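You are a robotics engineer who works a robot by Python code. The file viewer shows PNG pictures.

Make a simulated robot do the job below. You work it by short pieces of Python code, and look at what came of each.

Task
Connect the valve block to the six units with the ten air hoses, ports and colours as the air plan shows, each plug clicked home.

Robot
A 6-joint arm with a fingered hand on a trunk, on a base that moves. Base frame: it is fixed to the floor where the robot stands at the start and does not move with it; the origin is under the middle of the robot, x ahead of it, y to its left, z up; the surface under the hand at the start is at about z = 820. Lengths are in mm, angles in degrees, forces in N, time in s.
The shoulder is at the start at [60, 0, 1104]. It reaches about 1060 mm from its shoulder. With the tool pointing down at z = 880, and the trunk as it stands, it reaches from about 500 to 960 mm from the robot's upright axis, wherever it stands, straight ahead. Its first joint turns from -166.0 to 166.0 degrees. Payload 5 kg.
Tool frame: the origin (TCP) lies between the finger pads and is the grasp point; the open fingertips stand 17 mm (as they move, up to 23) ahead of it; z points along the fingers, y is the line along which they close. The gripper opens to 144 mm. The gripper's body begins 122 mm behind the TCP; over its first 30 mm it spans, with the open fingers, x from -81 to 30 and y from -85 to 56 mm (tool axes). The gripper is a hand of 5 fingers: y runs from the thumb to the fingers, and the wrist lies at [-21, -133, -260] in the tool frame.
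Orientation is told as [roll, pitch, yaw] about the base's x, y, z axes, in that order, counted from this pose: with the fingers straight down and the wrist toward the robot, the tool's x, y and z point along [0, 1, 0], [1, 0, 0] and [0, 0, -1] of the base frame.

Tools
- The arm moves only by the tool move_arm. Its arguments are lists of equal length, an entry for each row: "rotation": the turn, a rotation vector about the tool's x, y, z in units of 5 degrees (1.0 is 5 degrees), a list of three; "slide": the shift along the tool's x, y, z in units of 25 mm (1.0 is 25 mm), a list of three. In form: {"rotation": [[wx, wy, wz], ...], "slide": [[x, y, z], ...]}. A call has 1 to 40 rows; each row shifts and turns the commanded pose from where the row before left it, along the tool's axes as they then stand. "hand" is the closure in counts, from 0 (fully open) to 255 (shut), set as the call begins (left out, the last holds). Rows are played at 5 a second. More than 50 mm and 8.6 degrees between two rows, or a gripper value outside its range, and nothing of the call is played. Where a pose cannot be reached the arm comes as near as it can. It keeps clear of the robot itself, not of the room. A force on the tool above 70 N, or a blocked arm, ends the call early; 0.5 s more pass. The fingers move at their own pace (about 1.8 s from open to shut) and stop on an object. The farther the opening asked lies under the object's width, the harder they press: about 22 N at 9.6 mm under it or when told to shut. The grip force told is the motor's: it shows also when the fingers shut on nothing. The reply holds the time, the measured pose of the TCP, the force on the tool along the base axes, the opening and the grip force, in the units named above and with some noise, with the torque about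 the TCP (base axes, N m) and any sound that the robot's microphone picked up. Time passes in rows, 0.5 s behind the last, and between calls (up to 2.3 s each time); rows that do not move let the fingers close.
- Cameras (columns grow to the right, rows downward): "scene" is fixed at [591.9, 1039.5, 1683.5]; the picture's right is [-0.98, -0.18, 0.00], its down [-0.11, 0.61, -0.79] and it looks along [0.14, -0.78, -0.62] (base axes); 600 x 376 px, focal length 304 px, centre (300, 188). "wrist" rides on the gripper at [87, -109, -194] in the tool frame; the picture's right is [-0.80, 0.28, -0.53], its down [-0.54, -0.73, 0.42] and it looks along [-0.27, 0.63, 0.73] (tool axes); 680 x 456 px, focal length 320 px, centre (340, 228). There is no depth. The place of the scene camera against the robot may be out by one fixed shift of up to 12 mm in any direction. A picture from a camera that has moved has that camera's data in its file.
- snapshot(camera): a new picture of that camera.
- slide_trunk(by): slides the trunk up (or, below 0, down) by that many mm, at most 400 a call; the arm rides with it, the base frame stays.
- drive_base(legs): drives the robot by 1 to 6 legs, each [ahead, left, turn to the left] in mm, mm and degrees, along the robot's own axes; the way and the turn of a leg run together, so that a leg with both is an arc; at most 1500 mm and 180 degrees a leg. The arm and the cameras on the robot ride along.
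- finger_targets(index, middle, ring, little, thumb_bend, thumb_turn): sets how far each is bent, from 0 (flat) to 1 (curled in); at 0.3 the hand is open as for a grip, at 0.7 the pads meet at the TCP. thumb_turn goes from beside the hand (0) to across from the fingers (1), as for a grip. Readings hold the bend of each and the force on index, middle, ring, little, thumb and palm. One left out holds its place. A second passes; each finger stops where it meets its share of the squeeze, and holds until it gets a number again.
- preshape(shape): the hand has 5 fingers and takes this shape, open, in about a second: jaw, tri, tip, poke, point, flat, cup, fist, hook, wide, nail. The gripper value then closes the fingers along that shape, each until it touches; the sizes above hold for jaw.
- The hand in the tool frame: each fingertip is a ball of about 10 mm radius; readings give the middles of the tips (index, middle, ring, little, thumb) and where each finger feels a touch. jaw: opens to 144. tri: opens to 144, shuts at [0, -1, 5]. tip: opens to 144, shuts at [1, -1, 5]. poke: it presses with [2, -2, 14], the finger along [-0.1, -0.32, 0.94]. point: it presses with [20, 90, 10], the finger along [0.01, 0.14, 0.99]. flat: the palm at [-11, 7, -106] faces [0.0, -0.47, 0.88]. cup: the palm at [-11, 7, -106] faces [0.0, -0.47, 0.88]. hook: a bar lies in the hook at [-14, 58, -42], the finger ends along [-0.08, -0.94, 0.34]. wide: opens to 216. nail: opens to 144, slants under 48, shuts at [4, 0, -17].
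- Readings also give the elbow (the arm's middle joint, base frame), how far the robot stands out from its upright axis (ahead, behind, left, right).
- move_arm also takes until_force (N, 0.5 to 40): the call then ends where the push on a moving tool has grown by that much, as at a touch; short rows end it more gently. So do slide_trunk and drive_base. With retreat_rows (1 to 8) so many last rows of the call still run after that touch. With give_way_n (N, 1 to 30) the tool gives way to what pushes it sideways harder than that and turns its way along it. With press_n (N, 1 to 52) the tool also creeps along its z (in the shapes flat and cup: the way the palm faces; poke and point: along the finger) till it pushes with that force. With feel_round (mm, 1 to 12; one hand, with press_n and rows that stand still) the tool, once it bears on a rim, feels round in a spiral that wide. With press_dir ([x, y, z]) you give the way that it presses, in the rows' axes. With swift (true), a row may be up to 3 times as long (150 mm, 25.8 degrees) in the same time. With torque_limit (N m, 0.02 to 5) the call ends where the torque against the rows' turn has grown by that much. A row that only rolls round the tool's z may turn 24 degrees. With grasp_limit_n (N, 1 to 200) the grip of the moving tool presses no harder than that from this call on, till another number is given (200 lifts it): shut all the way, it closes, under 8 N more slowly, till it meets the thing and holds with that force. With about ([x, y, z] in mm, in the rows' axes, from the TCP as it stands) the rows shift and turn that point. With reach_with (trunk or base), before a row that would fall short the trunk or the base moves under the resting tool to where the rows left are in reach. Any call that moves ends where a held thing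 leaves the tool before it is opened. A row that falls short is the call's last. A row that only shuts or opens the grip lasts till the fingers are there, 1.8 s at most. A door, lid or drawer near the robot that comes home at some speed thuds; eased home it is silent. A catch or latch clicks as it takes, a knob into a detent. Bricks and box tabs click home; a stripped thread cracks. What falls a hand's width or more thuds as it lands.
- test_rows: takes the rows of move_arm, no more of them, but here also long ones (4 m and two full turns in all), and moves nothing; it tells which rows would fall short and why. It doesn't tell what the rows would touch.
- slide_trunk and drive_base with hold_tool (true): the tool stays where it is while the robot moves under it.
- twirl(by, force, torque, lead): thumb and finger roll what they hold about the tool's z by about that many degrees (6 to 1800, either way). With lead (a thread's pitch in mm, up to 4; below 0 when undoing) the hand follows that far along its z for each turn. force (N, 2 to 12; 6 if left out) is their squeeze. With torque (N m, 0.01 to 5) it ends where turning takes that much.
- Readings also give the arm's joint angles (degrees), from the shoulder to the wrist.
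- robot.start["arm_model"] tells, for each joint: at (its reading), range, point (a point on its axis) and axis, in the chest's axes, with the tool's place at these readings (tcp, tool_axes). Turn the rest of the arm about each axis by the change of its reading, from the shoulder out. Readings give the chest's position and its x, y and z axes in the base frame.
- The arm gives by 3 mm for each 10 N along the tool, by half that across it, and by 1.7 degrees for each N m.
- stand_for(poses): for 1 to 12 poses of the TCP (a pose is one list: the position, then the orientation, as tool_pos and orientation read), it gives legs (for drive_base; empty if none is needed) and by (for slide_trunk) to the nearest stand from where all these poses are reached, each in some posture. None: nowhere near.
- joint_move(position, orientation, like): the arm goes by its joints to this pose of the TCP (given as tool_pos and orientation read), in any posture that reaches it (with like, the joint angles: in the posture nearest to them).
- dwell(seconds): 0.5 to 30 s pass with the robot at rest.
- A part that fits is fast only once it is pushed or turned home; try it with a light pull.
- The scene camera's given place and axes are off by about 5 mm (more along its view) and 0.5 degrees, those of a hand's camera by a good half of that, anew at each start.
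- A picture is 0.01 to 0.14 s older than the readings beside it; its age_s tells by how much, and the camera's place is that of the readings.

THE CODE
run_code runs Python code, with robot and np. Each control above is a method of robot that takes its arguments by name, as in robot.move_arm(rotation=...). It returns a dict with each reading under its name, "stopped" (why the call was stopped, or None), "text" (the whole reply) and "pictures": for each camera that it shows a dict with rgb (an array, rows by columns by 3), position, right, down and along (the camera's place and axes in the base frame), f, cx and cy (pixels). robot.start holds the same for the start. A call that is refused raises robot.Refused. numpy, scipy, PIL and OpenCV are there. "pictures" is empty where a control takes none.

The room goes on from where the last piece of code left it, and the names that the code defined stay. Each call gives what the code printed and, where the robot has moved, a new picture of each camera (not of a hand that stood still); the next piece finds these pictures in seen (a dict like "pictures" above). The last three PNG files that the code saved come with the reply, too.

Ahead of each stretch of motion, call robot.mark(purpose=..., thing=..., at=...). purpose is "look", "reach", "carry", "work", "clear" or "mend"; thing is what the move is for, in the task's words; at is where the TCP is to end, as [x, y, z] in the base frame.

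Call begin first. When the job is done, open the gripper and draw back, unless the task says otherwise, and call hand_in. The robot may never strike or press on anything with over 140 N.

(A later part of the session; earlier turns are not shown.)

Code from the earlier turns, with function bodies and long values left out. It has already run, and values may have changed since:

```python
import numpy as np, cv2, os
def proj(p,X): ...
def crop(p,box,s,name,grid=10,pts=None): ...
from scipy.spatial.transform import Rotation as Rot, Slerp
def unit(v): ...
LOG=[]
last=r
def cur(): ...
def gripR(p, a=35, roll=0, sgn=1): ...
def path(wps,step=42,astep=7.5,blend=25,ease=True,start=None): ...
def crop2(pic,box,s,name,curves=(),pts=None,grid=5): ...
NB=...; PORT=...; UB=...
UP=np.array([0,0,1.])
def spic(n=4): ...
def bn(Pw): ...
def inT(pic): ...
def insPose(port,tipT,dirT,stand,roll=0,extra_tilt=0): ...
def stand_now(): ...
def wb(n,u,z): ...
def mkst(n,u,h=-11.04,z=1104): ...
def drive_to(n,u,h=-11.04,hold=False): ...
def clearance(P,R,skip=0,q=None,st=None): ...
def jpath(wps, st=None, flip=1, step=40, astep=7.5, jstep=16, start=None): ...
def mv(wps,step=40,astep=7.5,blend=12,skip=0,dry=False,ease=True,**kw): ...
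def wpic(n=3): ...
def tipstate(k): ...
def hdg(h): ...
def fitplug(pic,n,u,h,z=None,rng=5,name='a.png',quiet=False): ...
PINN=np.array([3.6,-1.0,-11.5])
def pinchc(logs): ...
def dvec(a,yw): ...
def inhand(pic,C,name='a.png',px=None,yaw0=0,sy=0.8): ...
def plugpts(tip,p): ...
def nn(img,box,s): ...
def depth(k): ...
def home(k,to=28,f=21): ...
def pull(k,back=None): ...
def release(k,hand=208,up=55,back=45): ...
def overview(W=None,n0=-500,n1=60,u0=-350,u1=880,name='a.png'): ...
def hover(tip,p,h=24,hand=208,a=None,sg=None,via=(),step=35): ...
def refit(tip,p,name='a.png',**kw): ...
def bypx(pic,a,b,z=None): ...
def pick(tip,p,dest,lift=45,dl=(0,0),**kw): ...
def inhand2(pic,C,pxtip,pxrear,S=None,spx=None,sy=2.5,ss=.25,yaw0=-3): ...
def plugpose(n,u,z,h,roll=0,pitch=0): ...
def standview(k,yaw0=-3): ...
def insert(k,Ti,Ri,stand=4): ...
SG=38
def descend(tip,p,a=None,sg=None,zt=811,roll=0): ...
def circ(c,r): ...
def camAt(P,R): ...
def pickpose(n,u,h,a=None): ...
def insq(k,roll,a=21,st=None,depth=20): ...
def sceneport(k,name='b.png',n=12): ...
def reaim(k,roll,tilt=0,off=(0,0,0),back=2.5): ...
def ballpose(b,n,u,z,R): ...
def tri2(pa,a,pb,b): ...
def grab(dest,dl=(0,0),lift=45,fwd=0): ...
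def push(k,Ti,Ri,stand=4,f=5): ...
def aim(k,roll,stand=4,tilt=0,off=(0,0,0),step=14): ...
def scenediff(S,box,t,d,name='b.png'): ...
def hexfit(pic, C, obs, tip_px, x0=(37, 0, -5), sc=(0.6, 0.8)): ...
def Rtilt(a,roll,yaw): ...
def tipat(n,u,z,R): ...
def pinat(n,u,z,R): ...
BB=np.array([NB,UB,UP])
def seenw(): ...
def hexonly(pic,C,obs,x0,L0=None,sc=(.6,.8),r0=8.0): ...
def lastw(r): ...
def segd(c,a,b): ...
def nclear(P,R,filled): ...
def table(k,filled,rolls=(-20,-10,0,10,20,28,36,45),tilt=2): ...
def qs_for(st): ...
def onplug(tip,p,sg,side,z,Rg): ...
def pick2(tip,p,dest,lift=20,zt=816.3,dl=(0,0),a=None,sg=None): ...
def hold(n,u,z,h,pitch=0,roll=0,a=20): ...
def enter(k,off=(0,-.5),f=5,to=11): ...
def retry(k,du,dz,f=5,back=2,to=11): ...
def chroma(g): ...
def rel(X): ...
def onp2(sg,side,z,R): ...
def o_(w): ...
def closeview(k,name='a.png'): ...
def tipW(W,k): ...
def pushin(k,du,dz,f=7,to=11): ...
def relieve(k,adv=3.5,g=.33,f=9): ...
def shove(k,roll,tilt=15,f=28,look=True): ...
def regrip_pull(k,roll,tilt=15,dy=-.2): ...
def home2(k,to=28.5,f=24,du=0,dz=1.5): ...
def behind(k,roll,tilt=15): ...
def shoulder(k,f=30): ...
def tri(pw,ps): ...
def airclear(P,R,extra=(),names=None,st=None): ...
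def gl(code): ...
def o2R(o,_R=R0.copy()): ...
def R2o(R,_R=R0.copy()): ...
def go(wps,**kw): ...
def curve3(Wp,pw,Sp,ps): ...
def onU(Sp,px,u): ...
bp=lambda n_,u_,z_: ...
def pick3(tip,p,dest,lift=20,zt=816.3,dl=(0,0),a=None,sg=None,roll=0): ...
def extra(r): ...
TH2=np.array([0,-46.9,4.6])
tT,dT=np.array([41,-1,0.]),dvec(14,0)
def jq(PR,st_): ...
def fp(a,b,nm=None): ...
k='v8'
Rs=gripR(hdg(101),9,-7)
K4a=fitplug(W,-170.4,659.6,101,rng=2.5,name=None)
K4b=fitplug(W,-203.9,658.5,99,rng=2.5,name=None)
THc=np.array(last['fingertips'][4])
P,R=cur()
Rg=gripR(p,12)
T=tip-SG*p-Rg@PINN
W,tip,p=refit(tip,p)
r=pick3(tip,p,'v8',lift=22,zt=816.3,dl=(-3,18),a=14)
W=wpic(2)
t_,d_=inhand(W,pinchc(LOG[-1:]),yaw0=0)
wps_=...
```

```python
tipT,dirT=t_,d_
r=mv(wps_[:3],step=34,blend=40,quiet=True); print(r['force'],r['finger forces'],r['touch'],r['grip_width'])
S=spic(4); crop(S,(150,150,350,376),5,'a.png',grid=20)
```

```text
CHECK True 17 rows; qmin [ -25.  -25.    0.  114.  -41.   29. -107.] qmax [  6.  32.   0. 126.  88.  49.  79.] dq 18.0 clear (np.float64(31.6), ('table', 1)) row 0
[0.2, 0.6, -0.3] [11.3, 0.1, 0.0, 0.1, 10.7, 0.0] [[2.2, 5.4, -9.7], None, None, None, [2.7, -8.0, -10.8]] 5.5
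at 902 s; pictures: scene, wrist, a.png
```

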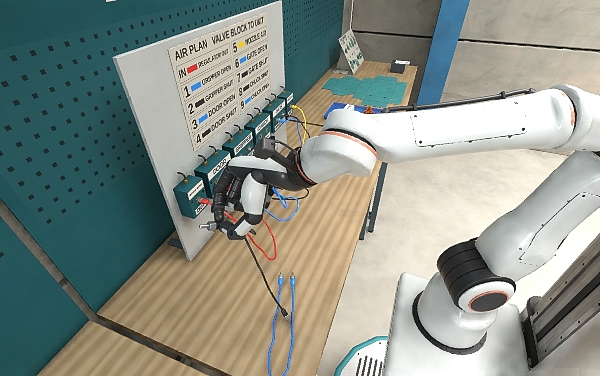

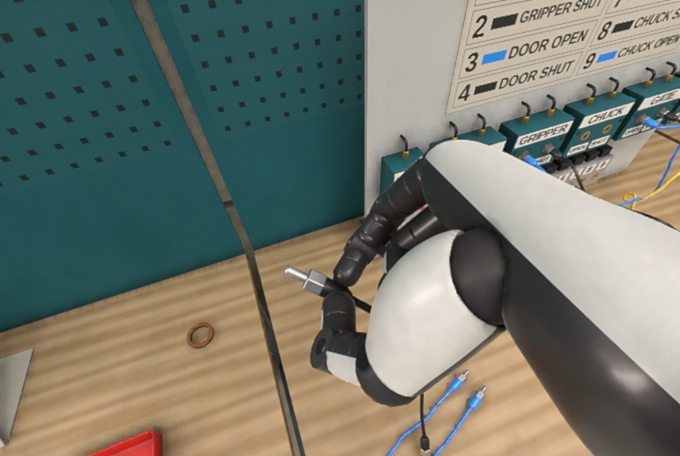

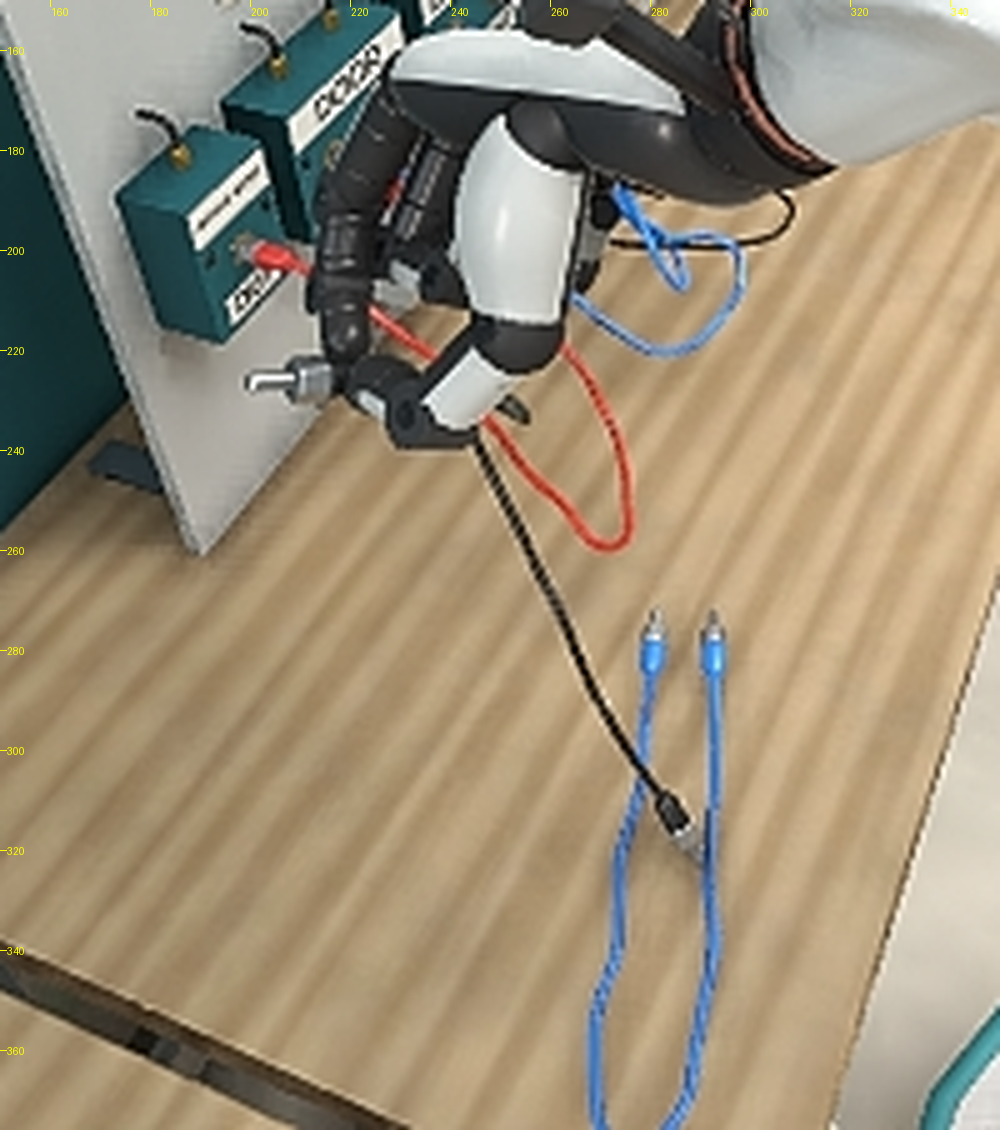

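```python
I8=insPose(PORT['v8'],tT,dT,-18,27,2); IC=insPose(PORT['chS'],tT,dT,-18,12,2)
for bn_ in(-811,-880):
  for bu in(107,250,350,450):
    st_=mkst(bn_,bu,z=1138)
    print(bn_,bu,'v8',jq(I8,st_),'chS',jq(IC,st_),'pick',[jq(pickpose(-365,u_,h_,18),st_) for u_,h_ in((340,80),(340,110),(420,80),(420,110))])
```

```text
-811 107 v8 [5, 79, -28, 52, 89] chS [-4, 71, -51, 76, 91] pick [[-32, 148, -165, 36, -167], [-15, 143, 134, 34, -148], [-44, 140, -144, 33, -176], [-28, 138, 151, 29, -150]]
-811 250 v8 [17, 71, -23, 54, 73] chS [8, 70, -46, 70, 80] pick [[-1, 155, 156, 40, -160], [11, 144, 101, 40, -143], [-19, 152, 178, 38, -163], [-4, 145, 120, 37, -146]]
-811 350 v8 [25, 59, -22, 59, 61] chS [17, 63, -43, 68, 71] pick [[22, 152, 128, 40, -154], [28, 138, 78, 44, -138], [4, 155, 150, 40, -159], [15, 143, 96, 41, -142]]
-811 450 v8 [32, 35, -23, 71, 48] chS [25, 49, -40, 71, 59] pick [[40, 143, 103, 39, -143], [41, 128, 59, 50, -132], [26, 150, 123, 39, -152], [31, 136, 74, 45, -137]]
-880 107 v8 [4, 57, -29, 64, 83] chS [-4, 47, -53, 87, 81] pick [[-26, 138, -167, 29, -167], [-13, 132, 123, 29, -136], [-37, 132, -146, 28, -178], [-24, 127, 138, 24, -138]]
-880 250 v8 [15, 46, -27, 67, 68] chS [8, 44, -48, 81, 72] pick [[-1, 144, 155, 33, -154], [9, 132, 95, 37, -132], [-15, 142, 176, 31, -161], [-3, 133, 111, 33, -134]]
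-880 350 v8 None chS [15, 31, -46, 84, 61] pick [[18, 141, 129, 34, -145], [23, 127, 76, 42, -128], [3, 144, 150, 33, -153], [12, 132, 91, 38, -131]]
-880 450 v8 None chS None pick [[33, 134, 104, 35, -134], [35, 119, 59, 49, -124], [21, 140, 124, 34, -143], [26, 126, 72, 44, -127]]
at 902 s; pictures: none, as the robot has not moved
```

```python
wps_=[o_(hold(-275,775,1380,32,17,0,a=15)),o_(hold(-280,745,1460,10,10,0,a=15))]
if mv(wps_,step=34,blend=40,dry=True):
    r=mv(wps_,step=34,blend=40,quiet=True); print(r['force'],r['finger forces'],r['touch'])
    r=drive_to(-850,300); print(bn(cur()[0]),r['finger forces'],r['touch'])
    W=wpic(1); S=spic(2); crop(S,(230,100,430,300),5,'a.png',grid=20)
```

```text
CHECK True 8 rows; qmin [-38. -24.   0.  71. -92.  51.  65.] qmax [-26.  -2.   0. 119. -44. 130.  82.] dq 13.0 clear (np.float64(302.9), ('board', 4)) row 0
CHECK True 8 rows; qmin [-38. -24.   0.  71. -92.  51.  65.] qmax [-26.  -2.   0. 119. -44. 130.  82.] dq 13.0 clear (np.float64(302.9), ('board', 4)) row 0
[1.2, -1.0, -0.6] [21.3, 0.0, 0.0, 0.0, 20.8, 0.0] [[5.6, 5.0, -8.8], None, None, None, [2.6, -7.4, -10.2]]
clock: 906.4 | tool_pos: [674.8, 359.1, 1448.5] | orientation: [24.8, 0.0, -90.4] | force: [-0.3, 0.0, -0.5] | wrist_torque: [-0.06, -0.01, -0.02] | grip_width: 3.8 | gripper_force: 22.2 | finger forces: [21.1, 0.1, 0.0, 0.0, 21.8, 0.0] | fingertips: [[8.9, 11.6, -15.3], [-11.7, -3.1, -82.6], [-36.2, -4.5, -92.1], [-52.8, -7.1, -99.2], [4.5, -16.3, -16.7]] | touch: [[10.0, 5.3, -10.1], None, None, None, [4.4, -7.7, -8.7]]
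  base [129.0, 323.5, -11.2] [-855.2   299.83    0.  ] [-37.7, -1.7, 0.0, 70.7, -92.1, 130.3, 64.2] 
[-325.95  437.87 1448.5 ] [21.1, 0.1, 0.0, 0.0, 21.8, 0.0] [[10.0, 5.3, -10.1], None, None, None, [4.4, -7.7, -8.7]]
at 908 s; pictures: scene, wrist, a.png
```

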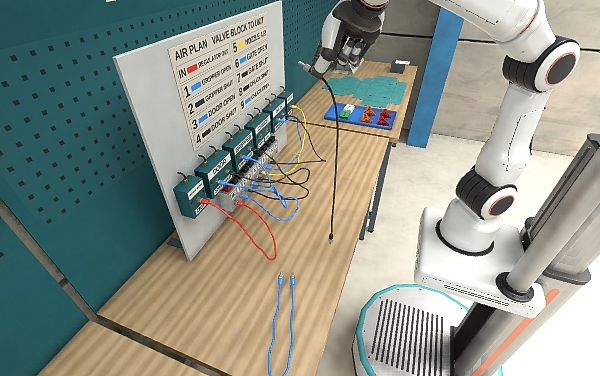

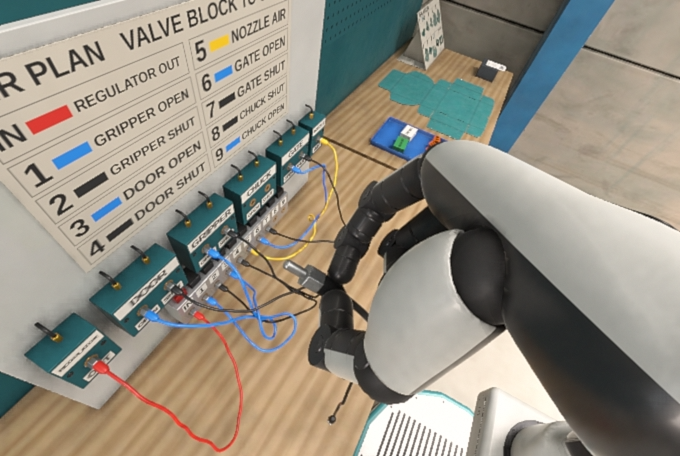

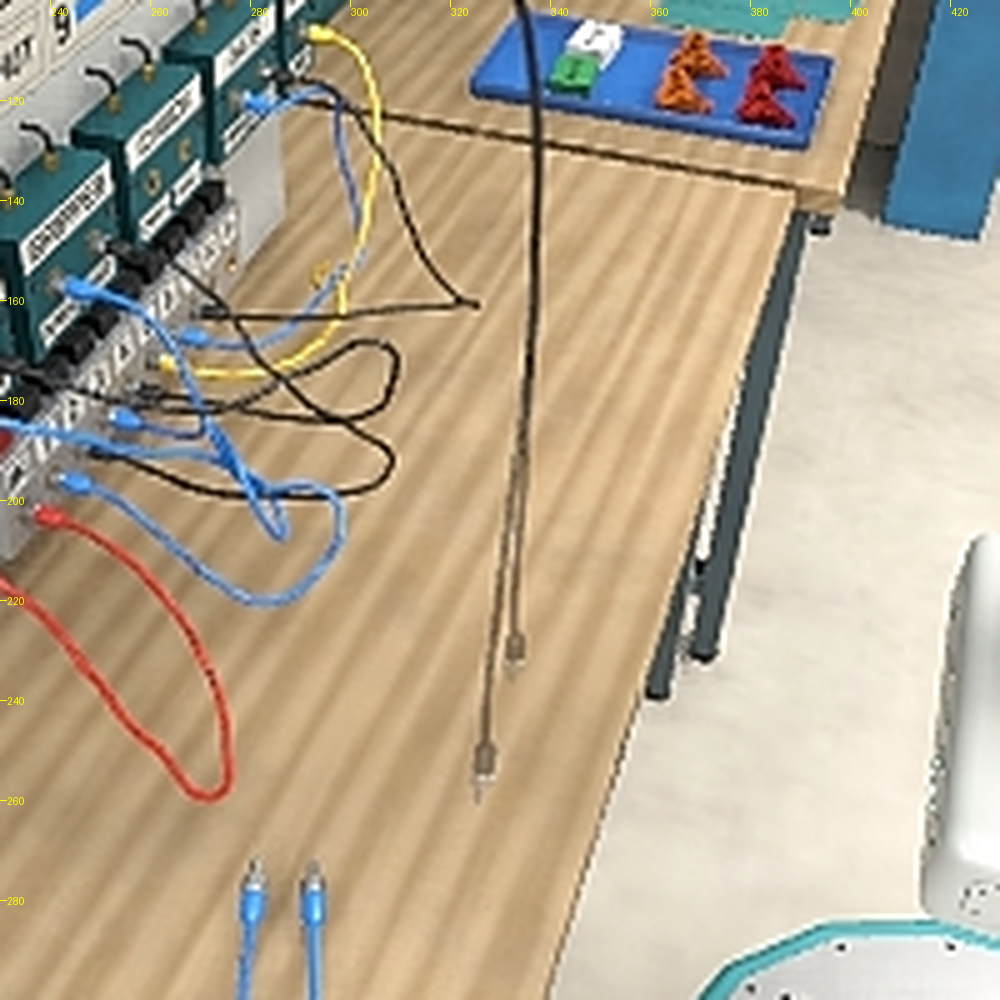

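```python
t_,d_=inhand(W,pinchc(LOG[-1:]),yaw0=3,sy=4); crop2(inT(W),(270,240,390,330),8,'a.png',plugpts(t_,d_),grid=5)
print(tri2(seenw(),(331,423),seen['scene'],(331,243)))
print(tri2(W,(343,228),S,(311,146)) , [tri2(W,(335,241),S,(x_,162)) for x_ in(295,305,315)])
print(last['text'])
```

```text
in hand: tip [46.4  1.8 -0.5] station,angle,yaw,dy,dz [40.3 12.7  4.2  0.   0.1] C [ 7.2 -1.2 -9.4] score 7.67 px [283.3 262.6] [347.  297.7]
(array([-390.,  422.,  924.]), np.float64(3.9))
(array([-197.,   44., 1019.]), np.float64(20.6)) [(array([-159.,   55.,  943.]), np.float64(77.7)), (array([-172.,   26.,  922.]), np.float64(33.9)), (array([-192.,   14.,  918.]), np.float64(10.9))]
clock: 906.4
tool_pos: [674.8, 359.1, 1448.5]
orientation: [24.8, 0.0, -90.4]
force: [-0.3, 0.0, -0.5]
wrist_torque: [-0.06, -0.01, -0.02]
grip_width: 3.8
gripper_force: 22.2
shape: nail
bend: [0.74, 1.0, 1.0, 1.0, 0.54, 1.0]
finger forces: [21.1, 0.1, 0.0, 0.0, 21.8, 0.0]
fingertips: [[8.9, 11.6, -15.3], [-11.7, -3.1, -82.6], [-36.2, -4.5, -92.1], [-52.8, -7.1, -99.2], [4.5, -16.3, -16.7]]
touch: [[10.0, 5.3, -10.1], -, -, -, [4.4, -7.7, -8.7]]
joint angles: [-37.7, -1.7, 0.0, 70.7, -92.1, 130.3, 64.2]
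elbow: [216.1, 323.4, 1489.4]
trunk travel left (down, up): [-548.0, 42.0]
robot x, y, heading: [129.0, 323.5, -11.2]
stands out: [551.0, 319.0, 319.0, 319.0]
chest position: [131.7, 325.9, 1139.2]
chest axes: [[0.9813, -0.1923, -0.0005], [0.1923, 0.9813, -0.0013], [0.0008, 0.0012, 1.0]]
stops so far: 2, the hardest at 79 N
at 908 s; pictures: a.png
```

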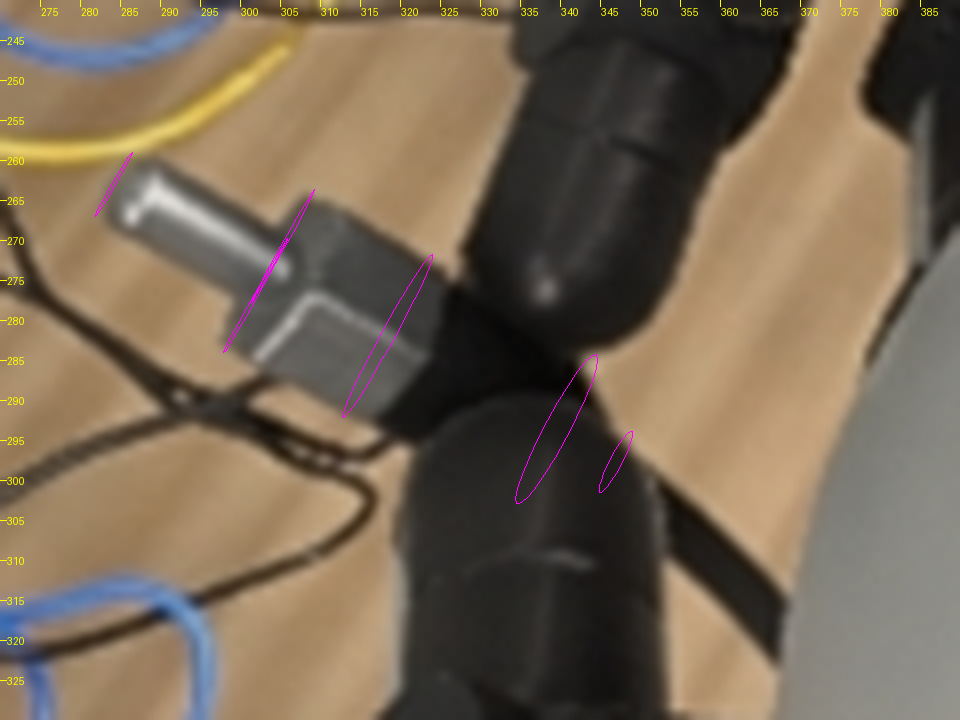

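```python
roll=26
Ti,Ri=insPose(PORT[k]+22*UP,np.array([45,0,-4.]),dvec(8,0),45,roll,2)
wps_=[o_(hold(-320,428,1350,8,10,0,a=15)),o_(hold(-305,170,1110,0,6,8,a=15)),o_(hold(-220,58,1005,0,2,20,a=13)),(Ti,Ri,'o')]
print([min(v[0] for v in airclear(P_,R_,names=['B1','Y','K2']).values()) for P_,R_ in path(jpath(wps_),32,6,30,True)])
if mv(wps_,step=32,astep=6,blend=40,dry=True):
    r=mv(wps_,step=32,astep=6,blend=40,still=1,quiet=True); print(r['force'],r['finger forces'],r['touch'],r['grip_width'])
    out=standview(k,yaw0=0)
```

```text
[452, 423, 394, 363, 334, 306, 280, 253, 227, 201, 177, 156, 137, 120, 106, 94, 84, 83, 91, 106, 118, 86, 55, 25, 3, -1]
CHECK True 26 rows; qmin [-38. -12.   0.  65. -90.  48.  61.] qmax [ 22.  49.   0. 122. -27. 127.  98.] dq 9.0 clear (np.float64(38.5), ('units', 17)) row 25
CHECK True 26 rows; qmin [-38. -12.   0.  65. -90.  48.  61.] qmax [ 22.  49.   0. 122. -27. 127.  98.] dq 9.0 clear (np.float64(38.5), ('units', 17)) row 25
[0.7, 0.1, -0.9] [9.7, 0.1, 0.0, 0.0, 11.3, 0.0] [[3.9, 6.3, -11.1], None, None, None, [2.3, -8.0, -8.0]] 3.1
    v8 [ 1.8 -0.8] 0.74    v9 [ 1.5 -0.5] 0.73    chS [ 5.5 -2. ] 0.86
board offset [-0.8 -0.9 -0. ]
in hand: tip [43.2 -0.9 -2.1] station,angle,yaw,dy,dz [40.8 10.5  0.  -0.1  0. ] C [ 3.1 -0.8 -9.6] score 8.03 px [286.6 267.1] [351.3 299. ]
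scene box (269, 147, 299, 163) x25; model tip at [310. 208.]
at 919 s; pictures: scene, wrist, a.png, b.png
```

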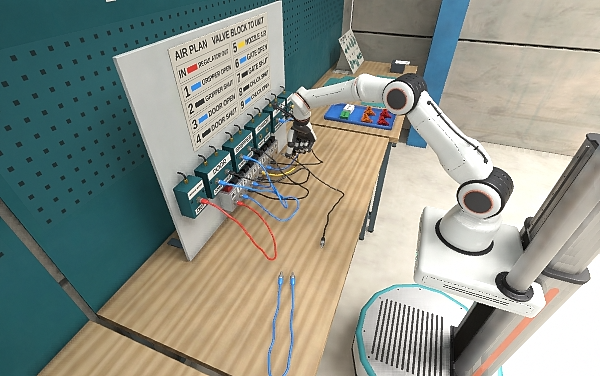

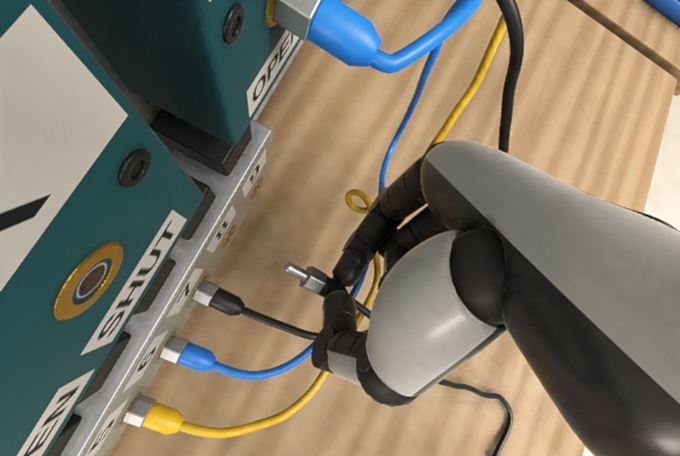

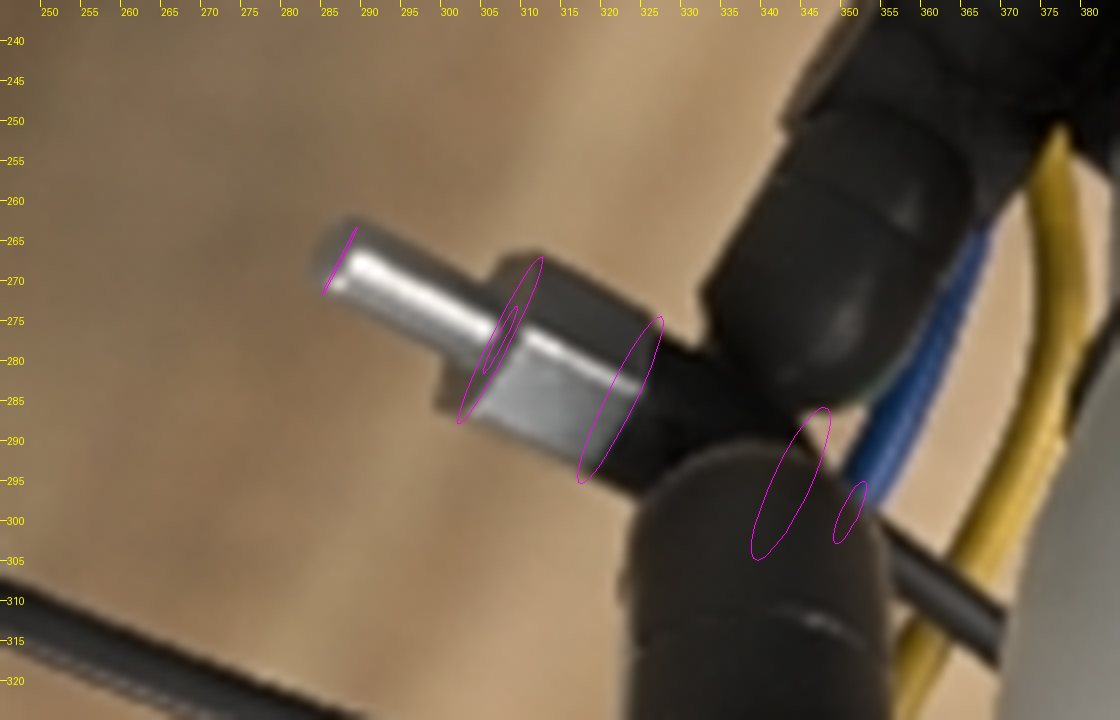

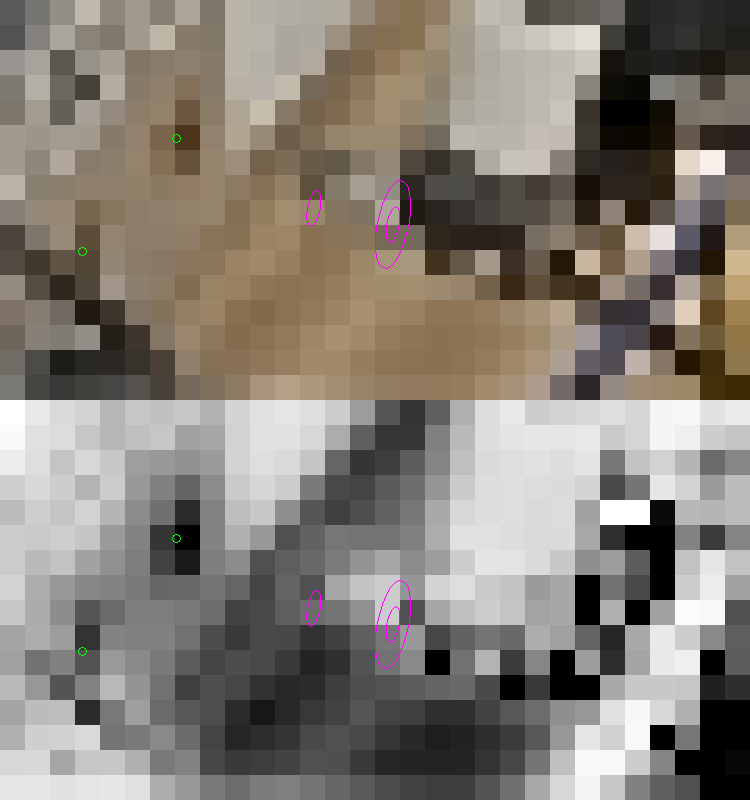

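```python
W=out[0]; im_=np.asarray(W['rgb']).astype(float); Wb=dict(inT(W)); Wb['rgb']=(255*(im_/255)**0.6).astype(np.uint8)
crop(Wb,(278,255,358,315),14,'a.png',grid=5); print(last['fingertips'],last['touch'])
```

```text
[[5.0, 11.8, -15.1], [-12.2, -2.4, -83.1], [-36.2, -4.5, -92.1], [-52.8, -7.1, -99.2], [2.7, -15.2, -17.8]] [[3.9, 6.3, -11.1], None, None, None, [2.3, -8.0, -8.0]]
at 919 s; pictures: a.png
```

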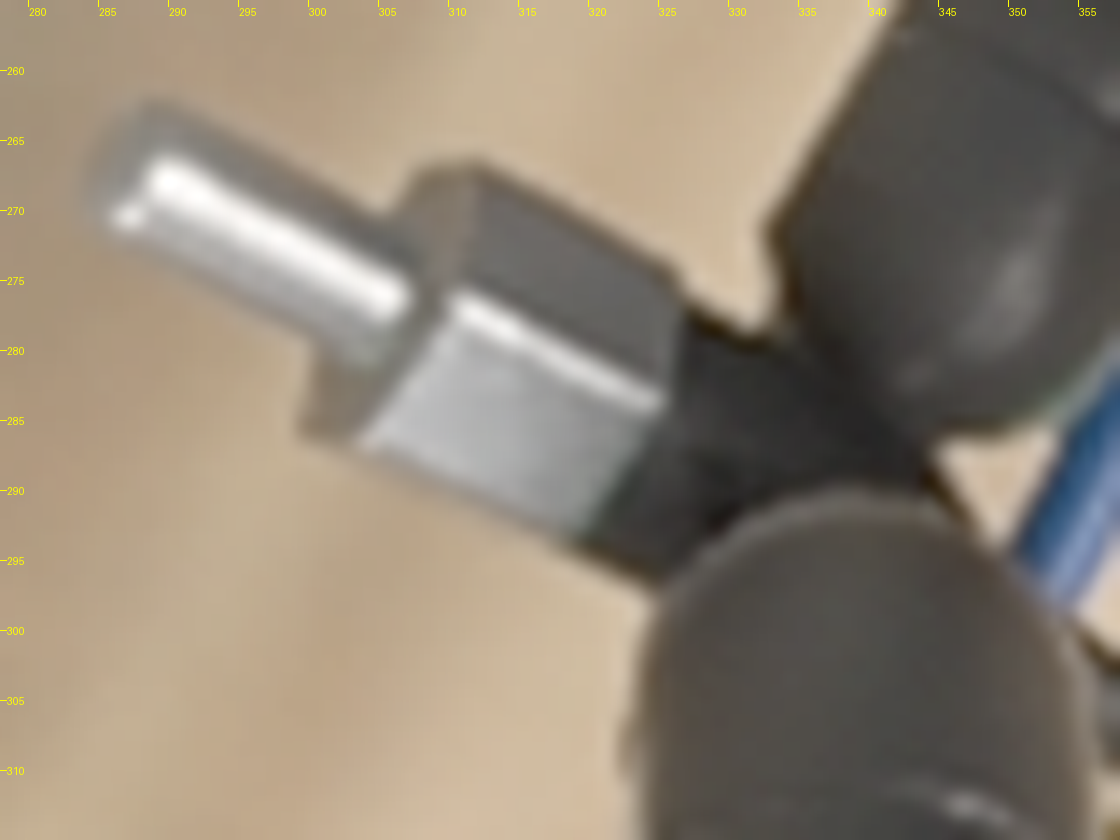

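```python
C=pinchc(LOG[-1:])
obs=[(0,16.2,(312,266.7)),(1,16.2,(310.3,276.2)),(2,16.2,(303.6,287)),(3,16.2,(299.2,285.8)),(-1,16.2,(307.6,267.4)),(0,28,(326.3,274.6)),(1,28,(325.3,283.9)),(2,28,(319,293.6))]
t_,d_=hexfit(W,C,obs,(286.5,267),x0=(40,-5,0),sc=(.8,2))
crop2(inT(W),(265,245,365,315),10,'a.png',plugpts(t_,d_),grid=5)
P,R=cur(); print('tip now',bn(P+R@t_)-bn(PORT[k]),'dir',BB@R@d_)
Sx,box=out[1],out[2]; print((proj(Sx,P+R@t_)-box[:2])*25,(proj(Sx,P+R@(t_-22*d_))-box[:2])*25)
for ro in(26,34,42):
  for ex in(2,8,14):
    PR=insPose(PORT[k],t_,d_,-16,ro,ex); print(ro,ex,clearance(*PR,2),nclear(*PR,['v7','v6','gaO','gaS'])[0],jq(PR,stand_now()))
```

```text
hex fit: tip [ 46.2  -5.4 -10.1] station,angle,yaw,dy,dz,turn,r [43.4 -2.1 -6.5  0.3  1.1 20.   8.1] res [ 0.6  0.8  0.5  1.   0.8 -1.6  0.5  1.2 -0.1 -0.   0.7 -0.7 -0.2  0.1 -1.  -0.  -2.1 -0.9  0.4  0.5]
tip now [-45.75   1.93  30.71] dir [0.97 0.01 0.24]
[299.69 162.32] [410.68 209.48]
26 2 (np.float64(-18.0), ('board', 17)) (-2, 'gaO', 15) None
26 8 (np.float64(-16.6), ('board', 17)) (8, 'v7', 3) None
26 14 (np.float64(-2.3), ('units', 17)) (4, 'v7', 3) [19, 39, -31, 79, 64]
34 2 (np.float64(-18.0), ('board', 17)) (-12, 'gaO', 16) None
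34 8 (np.float64(-16.6), ('board', 17)) (-3, 'gaO', 16) None
34 14 (np.float64(-4.0), ('units', 17)) (9, 'v7', 1) [21, 29, -26, 88, 55]
42 2 (np.float64(-18.0), ('board', 17)) (-31, 'gaO', 16) None
42 8 (np.float64(-16.6), ('board', 17)) (-17, 'gaO', 16) None
42 14 (np.float64(-10.1), ('units', 17)) (-1, 'gaO', 16) None
at 919 s; pictures: a.png
```

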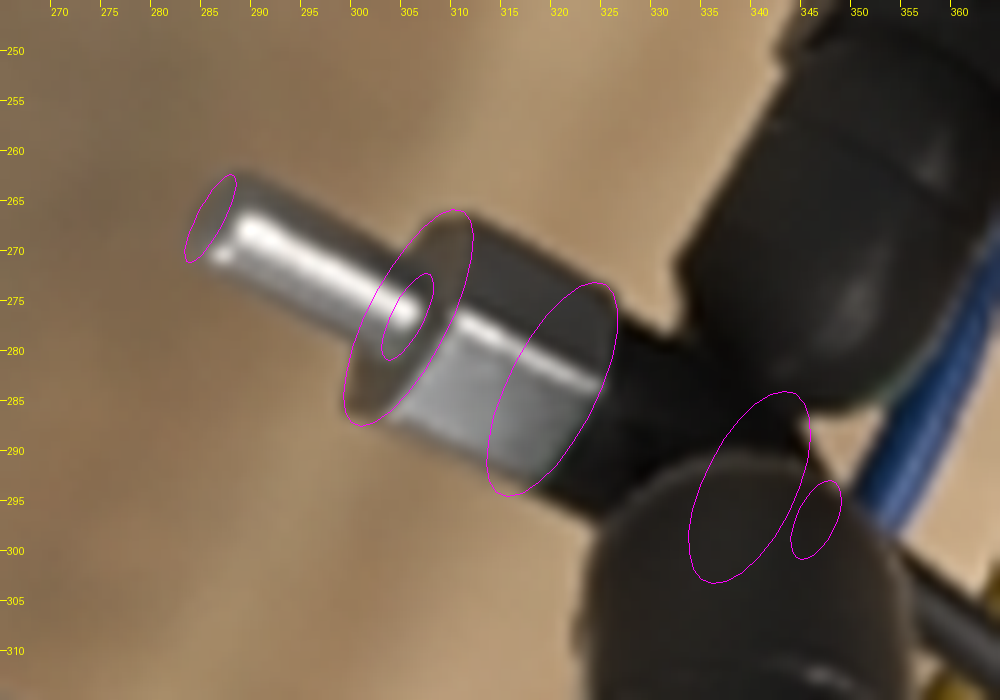

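```python
tipT,dirT=t_,d_
P,R=cur(); Rk=R.copy()
Ti=PORT[k]-7*NB-Rk@tipT
print(clearance(Ti+10*NB,Rk,2),nclear(Ti+10*NB,Rk,['v7','gaO']),jq((Ti+10*NB,Rk),stand_now()))
robot.mark(purpose='work',thing='black hose plug into port 8',at=(Ti+23*NB+10*UP).round().tolist())
r=go([(Ti-12*NB+12*UP,Rk),(Ti,Rk)],step=12,blend=8,still=1,quiet=True); tipstate(k); print(r['finger forces'],r['touch'],r['grip_width'])
W=closeview(k); print(tipW(W,k))
S=spic(10); P,R=cur(); crop(S,(262,147,292,165),30,'b.png',grid=5,pts=[proj(S,P+R@tipT),proj(S,P+R@(tipT-16*dirT)),proj(S,PORT['v8']),proj(S,PORT['v9'])])
```

```text
(np.float64(-2.2), ('units', 17)) ((7, 'v7', 3), (0, 'gaO', 15)) [20, 49, -28, 70, 60]
   tip [-5.2 -0.  -1.3] F [-1.1  0.1  0.3]
[10.3, 0.0, 0.1, 0.0, 10.2, 0.1] [[4.5, 6.8, -10.5], None, None, None, [3.0, -8.5, -7.8]] 4.4
[-6.23  1.17 -1.47]
at 920 s; pictures: scene, wrist, a.png, b.png
```

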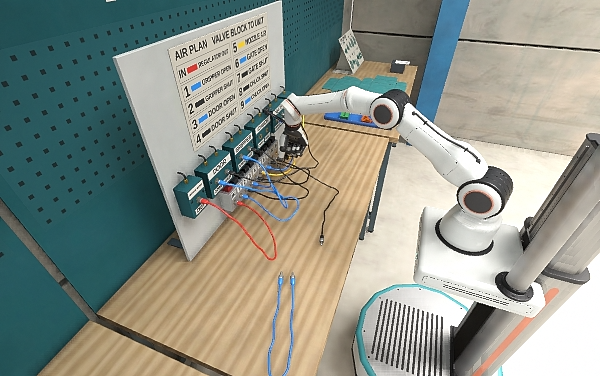

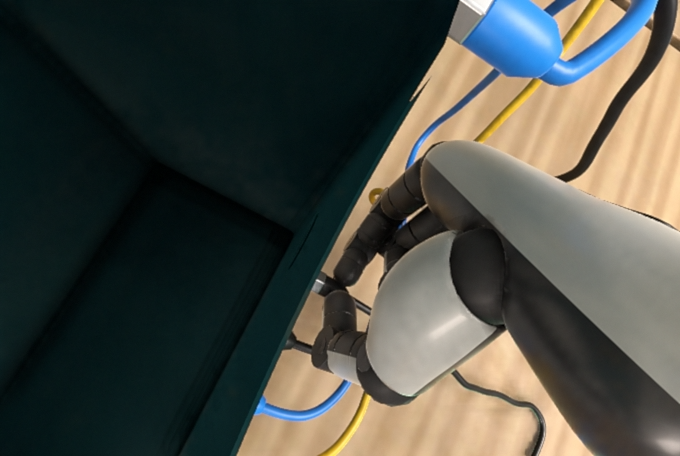

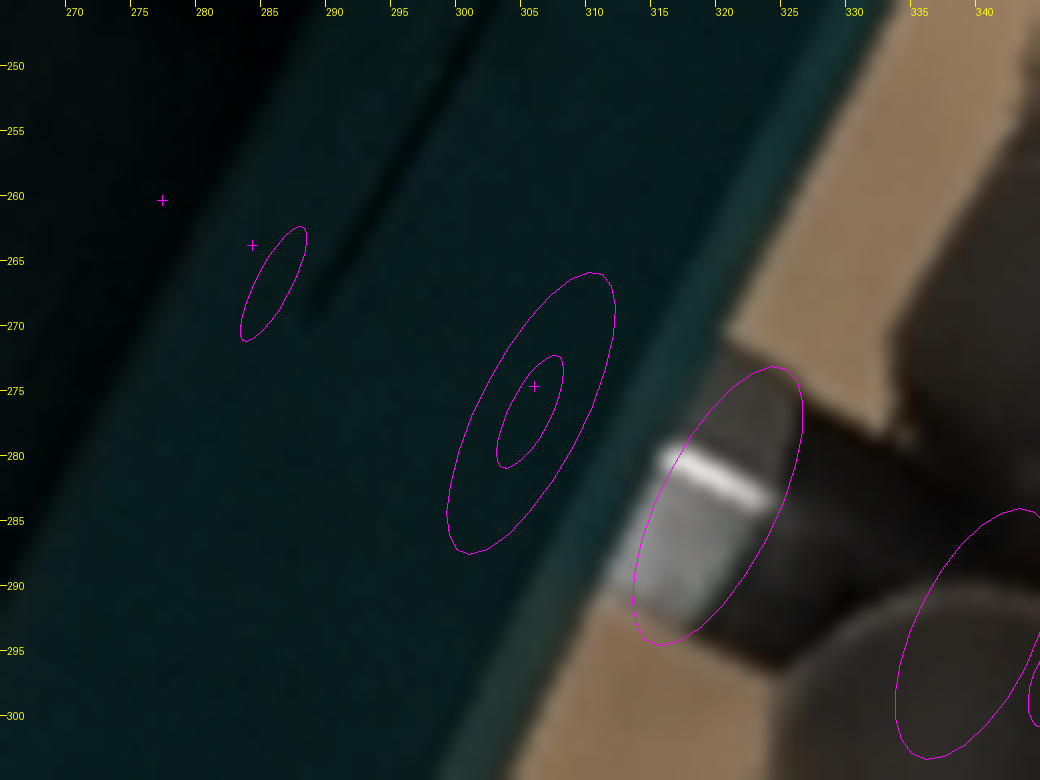

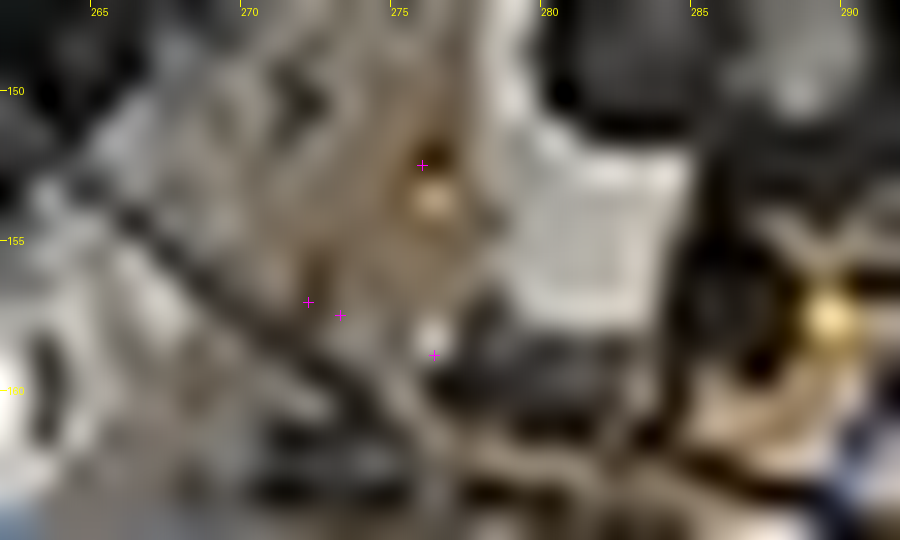

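```python
P,R=cur(); print('camera',bn(P+R@np.array([92,-114,-203.])))
e=-1.3*UB+1.6*UP
r=go([(P+e+2*NB,R),(P+e+12*NB+1.5*UP,R)],step=2,blend=0,ease=False,until_force=4,quiet=True); tipstate(k); print(r['finger forces'],r['touch'],r['grip_width'],r['wrist_torque'])
```

```text
camera [   7.17   51.86 1140.47]
   >> stopped in row 7: the force on the tool changed by as much as was asked; the commanded pose now lies on the row's line, as far along as the tool got
   tip [ 1.1 -2.2  1.9] F [-1.7  0.7  0.8]
[13.9, 0.0, 0.1, 0.0, 14.0, 0.0] [[3.9, 4.8, -10.4], None, None, None, [2.5, -7.5, -8.3]] 4.9 [-0.05, 0.0, 0.0]
at 922 s; pictures: scene, wrist
```

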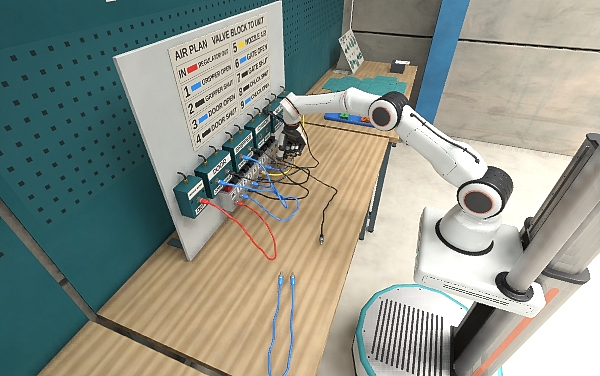

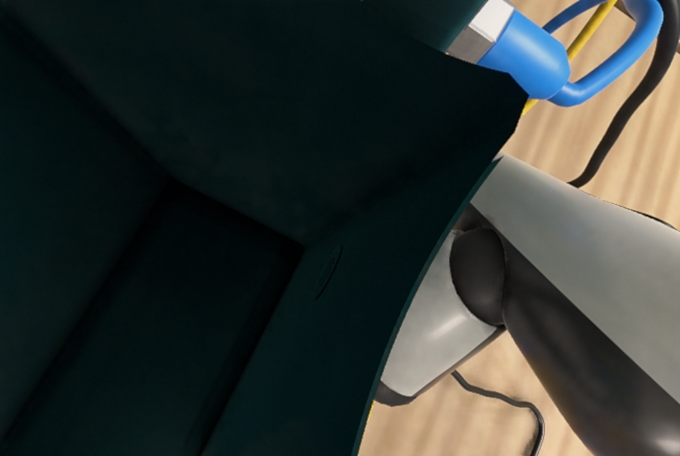

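```python
def pinchpos():
    P_,R_=cur(); return (bn(P_+R_@pinchc(LOG[-1:]))-bn(PORT[k])).round(1)
print(pinchpos())
P,R=cur()
r=go([(P+1.2*NB+1.0*UB+1.5*UP,R),(P+2.2*NB+1.3*UB+5.5*UP,R)],step=1.8,blend=0,ease=False,still=2,quiet=True); tipstate(k); print(pinchpos(),r['finger forces'],r['touch'],r['grip_width'],r['wrist_torque'])
S=spic(10); P,R=cur(); crop(S,(262,147,292,165),30,'b.png',grid=5,pts=[proj(S,P+R@tipT),proj(S,P+R@(tipT-16*dirT)),proj(S,PORT['v8']),proj(S,PORT['v9'])])
```

```text
[-41.1  -2.2  -7.2]
   tip [1.4 0.4 6.9] F [-6.2 -1.1  0. ]
[-41.8   0.5  -2.8] [21.5, 0.0, 0.0, 0.1, 18.8, 0.0] [[3.2, 5.8, -10.1], None, None, None, [1.1, -8.1, -7.6]] 4.7 [0.03, -0.03, -0.05]
at 923 s; pictures: scene, wrist, b.png
```

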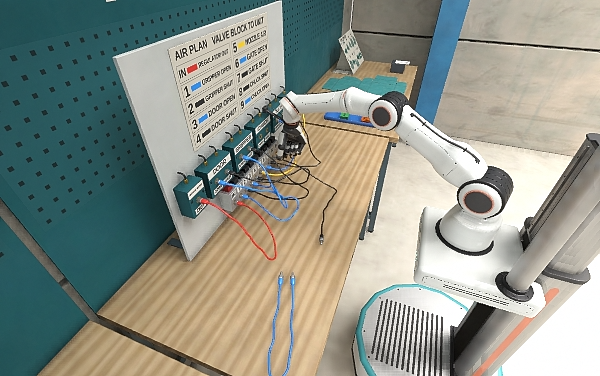

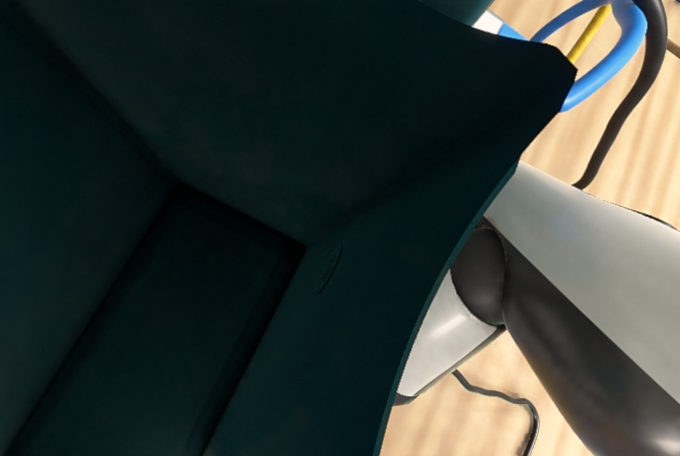

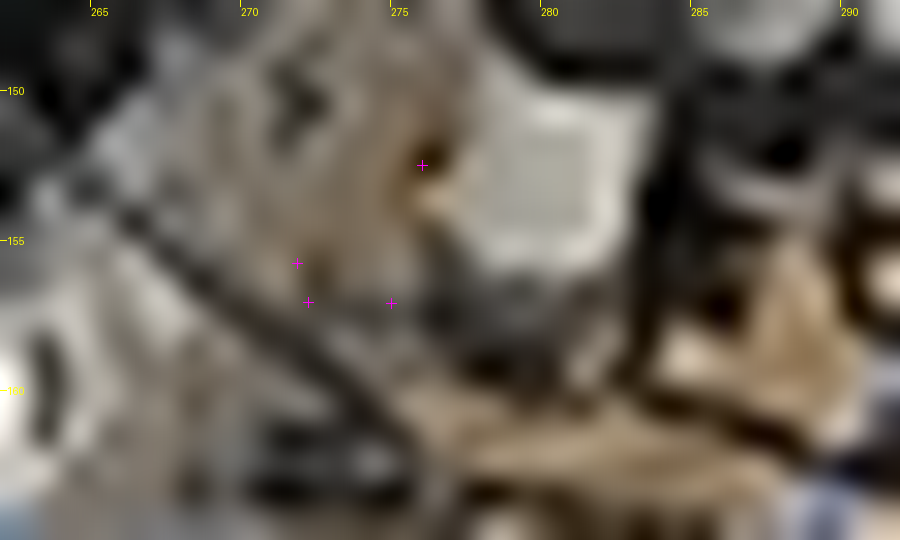

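```python
P,R=cur()
r=go([(P-0.9*UB+3.0*UP,R)],step=1.5,blend=0,ease=False,still=2,quiet=True); tipstate(k); print(pinchpos(),r['finger forces'],r['touch'],r['grip_width'],r['wrist_torque'])
S=spic(10); P,R=cur(); crop(S,(262,147,292,165),30,'b.png',grid=5,pts=[proj(S,PORT['v8']),proj(S,PORT['v9'])])
```

```text
tip [ 2.3 -1.   8.7] F [-2.4  0.9 -0.6]
[-39.2  -1.9   0.4] [10.2, 0.0, 0.0, 0.0, 11.6, 0.0] [[4.0, 5.7, -11.9], None, None, None, [4.2, -7.6, -8.7]] 4.7 [0.0, 0.02, 0.07]
at 925 s; pictures: scene, wrist, b.png
```

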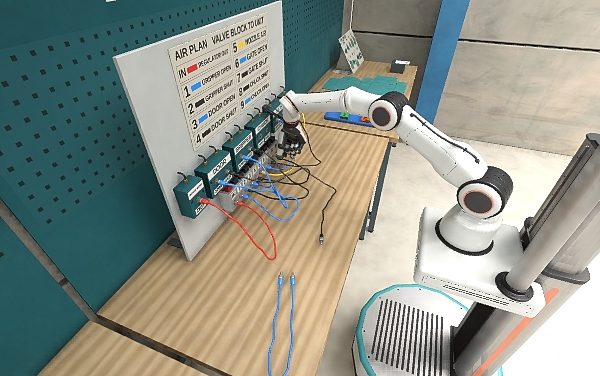

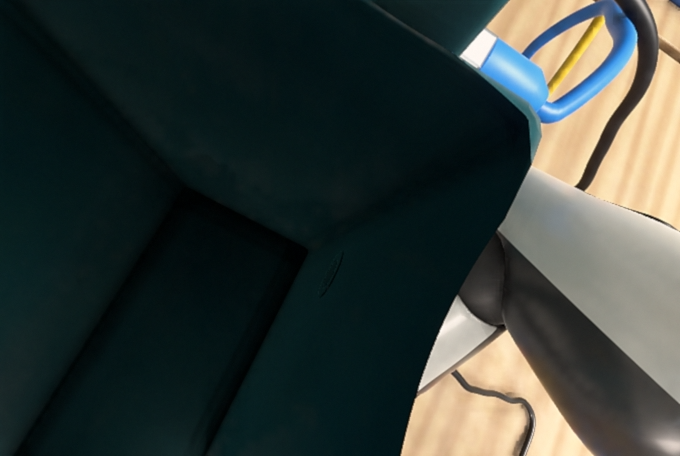

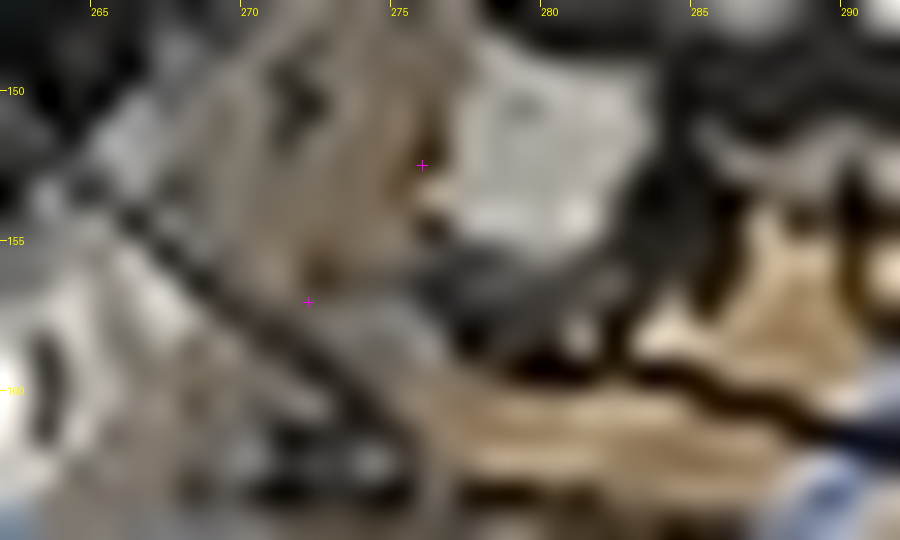

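```python
P,R=cur(); C=pinchc(LOG[-2:]); Cw=P+R@C
ax=unit(np.cross(NB,-(R[:,2]-NB*(R[:,2]@NB)))); R2=Rot.from_rotvec(ax*np.radians(4)).as_matrix()@R
print('tilt',np.degrees(np.arcsin(R[:,2]@NB)),np.degrees(np.arcsin(R2[:,2]@NB)))
tg=Cw+8*NB+0.6*UB-0.3*UP
print(clearance(tg+11*NB-R2@C,R2,2),nclear(tg+11*NB-R2@C,R2,['v7','gaO']),jq((tg+16*NB-R2@C,R2),stand_now()))
assert R2[:,2]@NB>R[:,2]@NB
r=go([(tg-R2@C,R2)],step=1.6,astep=1,blend=0,ease=False,until_force=8,quiet=True)
P,R=cur(); dirT=R.T@NB; tipT=C+43*dirT; tipstate(k); print(pinchpos(),r['finger forces'],r['touch'],r['grip_width'])
```

```text
tilt 9.905815235877457 13.905815235877458
(np.float64(9.1), ('units', 17)) ((12, 'v7', 3), (0, 'gaO', 15)) [19, 45, -27, 69, 62]
   tip [10.8 -0.7 -1.6] F [-3.6  1.1 -2.2]
[-25.7  -0.8  -2.2] [21.4, 0.0, 0.0, 0.1, 20.4, 0.0] [[9.5, 6.9, -7.6], None, None, None, [9.2, -8.3, -7.4]] 3.8
at 927 s; pictures: scene, wrist
```

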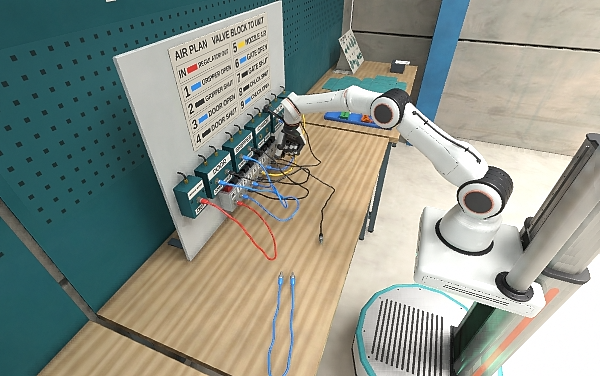

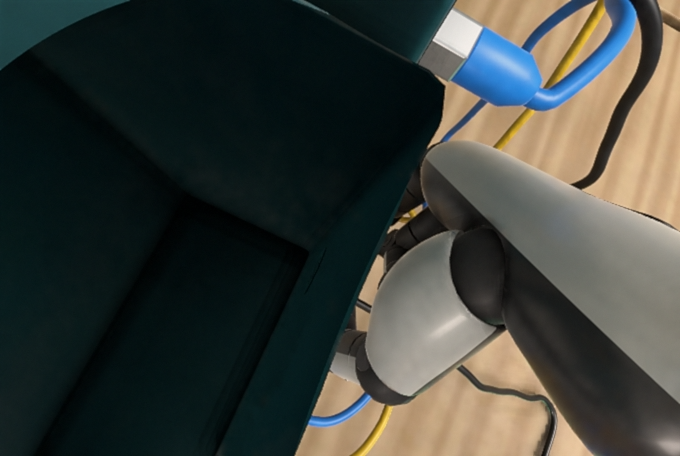

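```python
for x in LOG[-5:]: print(x['clock'],x['fingertips'][0],x['fingertips'][4],x['touch'][0],x['touch'][4],x['grip_width'],x['force'])
S=spic(14); P,R=cur(); crop(S,(262,147,292,165),30,'b.png',grid=5,pts=[proj(S,PORT[kk]-s_*NB) for kk in('v8','v7') for s_ in(0,12,35)])
print([(bn(P+R@np.array(last['fingertips'][i]))-bn(PORT[k])).round(1) for i in(0,4)])
W=wpic(1); crop(inT(W),(335,270,400,360),10,'a.png',grid=10,pts=[proj(W,PORT[kk]-s_*NB) for kk in('v8','v7') for s_ in(0,12,35,45)])
```

```text
920.3 [4.1, 12.2, -15.0] [2.7, -15.2, -17.8] [4.5, 6.8, -10.5] [3.0, -8.5, -7.8] 4.4 [-1.1, 0.3, 0.3]
922.2 [4.7, 12.8, -14.6] [2.7, -15.2, -17.8] [3.9, 4.8, -10.4] [2.5, -7.5, -8.3] 4.9 [-1.5, 1.0, 0.8]
923.4 [4.2, 12.9, -15.1] [2.7, -15.2, -17.8] [3.2, 5.8, -10.1] [1.1, -8.1, -7.6] 4.7 [-5.4, 0.4, -0.3]
924.9 [4.6, 11.7, -15.6] [2.7, -15.2, -17.8] [4.0, 5.7, -11.9] [4.2, -7.6, -8.7] 4.7 [-0.7, 1.5, -0.4]
926.6 [5.3, 12.5, -14.6] [2.7, -15.2, -17.8] [9.5, 6.9, -7.6] [9.2, -8.3, -7.4] 3.8 [-3.3, 1.8, -2.2]
[array([-31.3, -15.2,  -2.8]), array([-34.6,   8.5,  11.8])]
at 927 s; pictures: b.png, a.png
```

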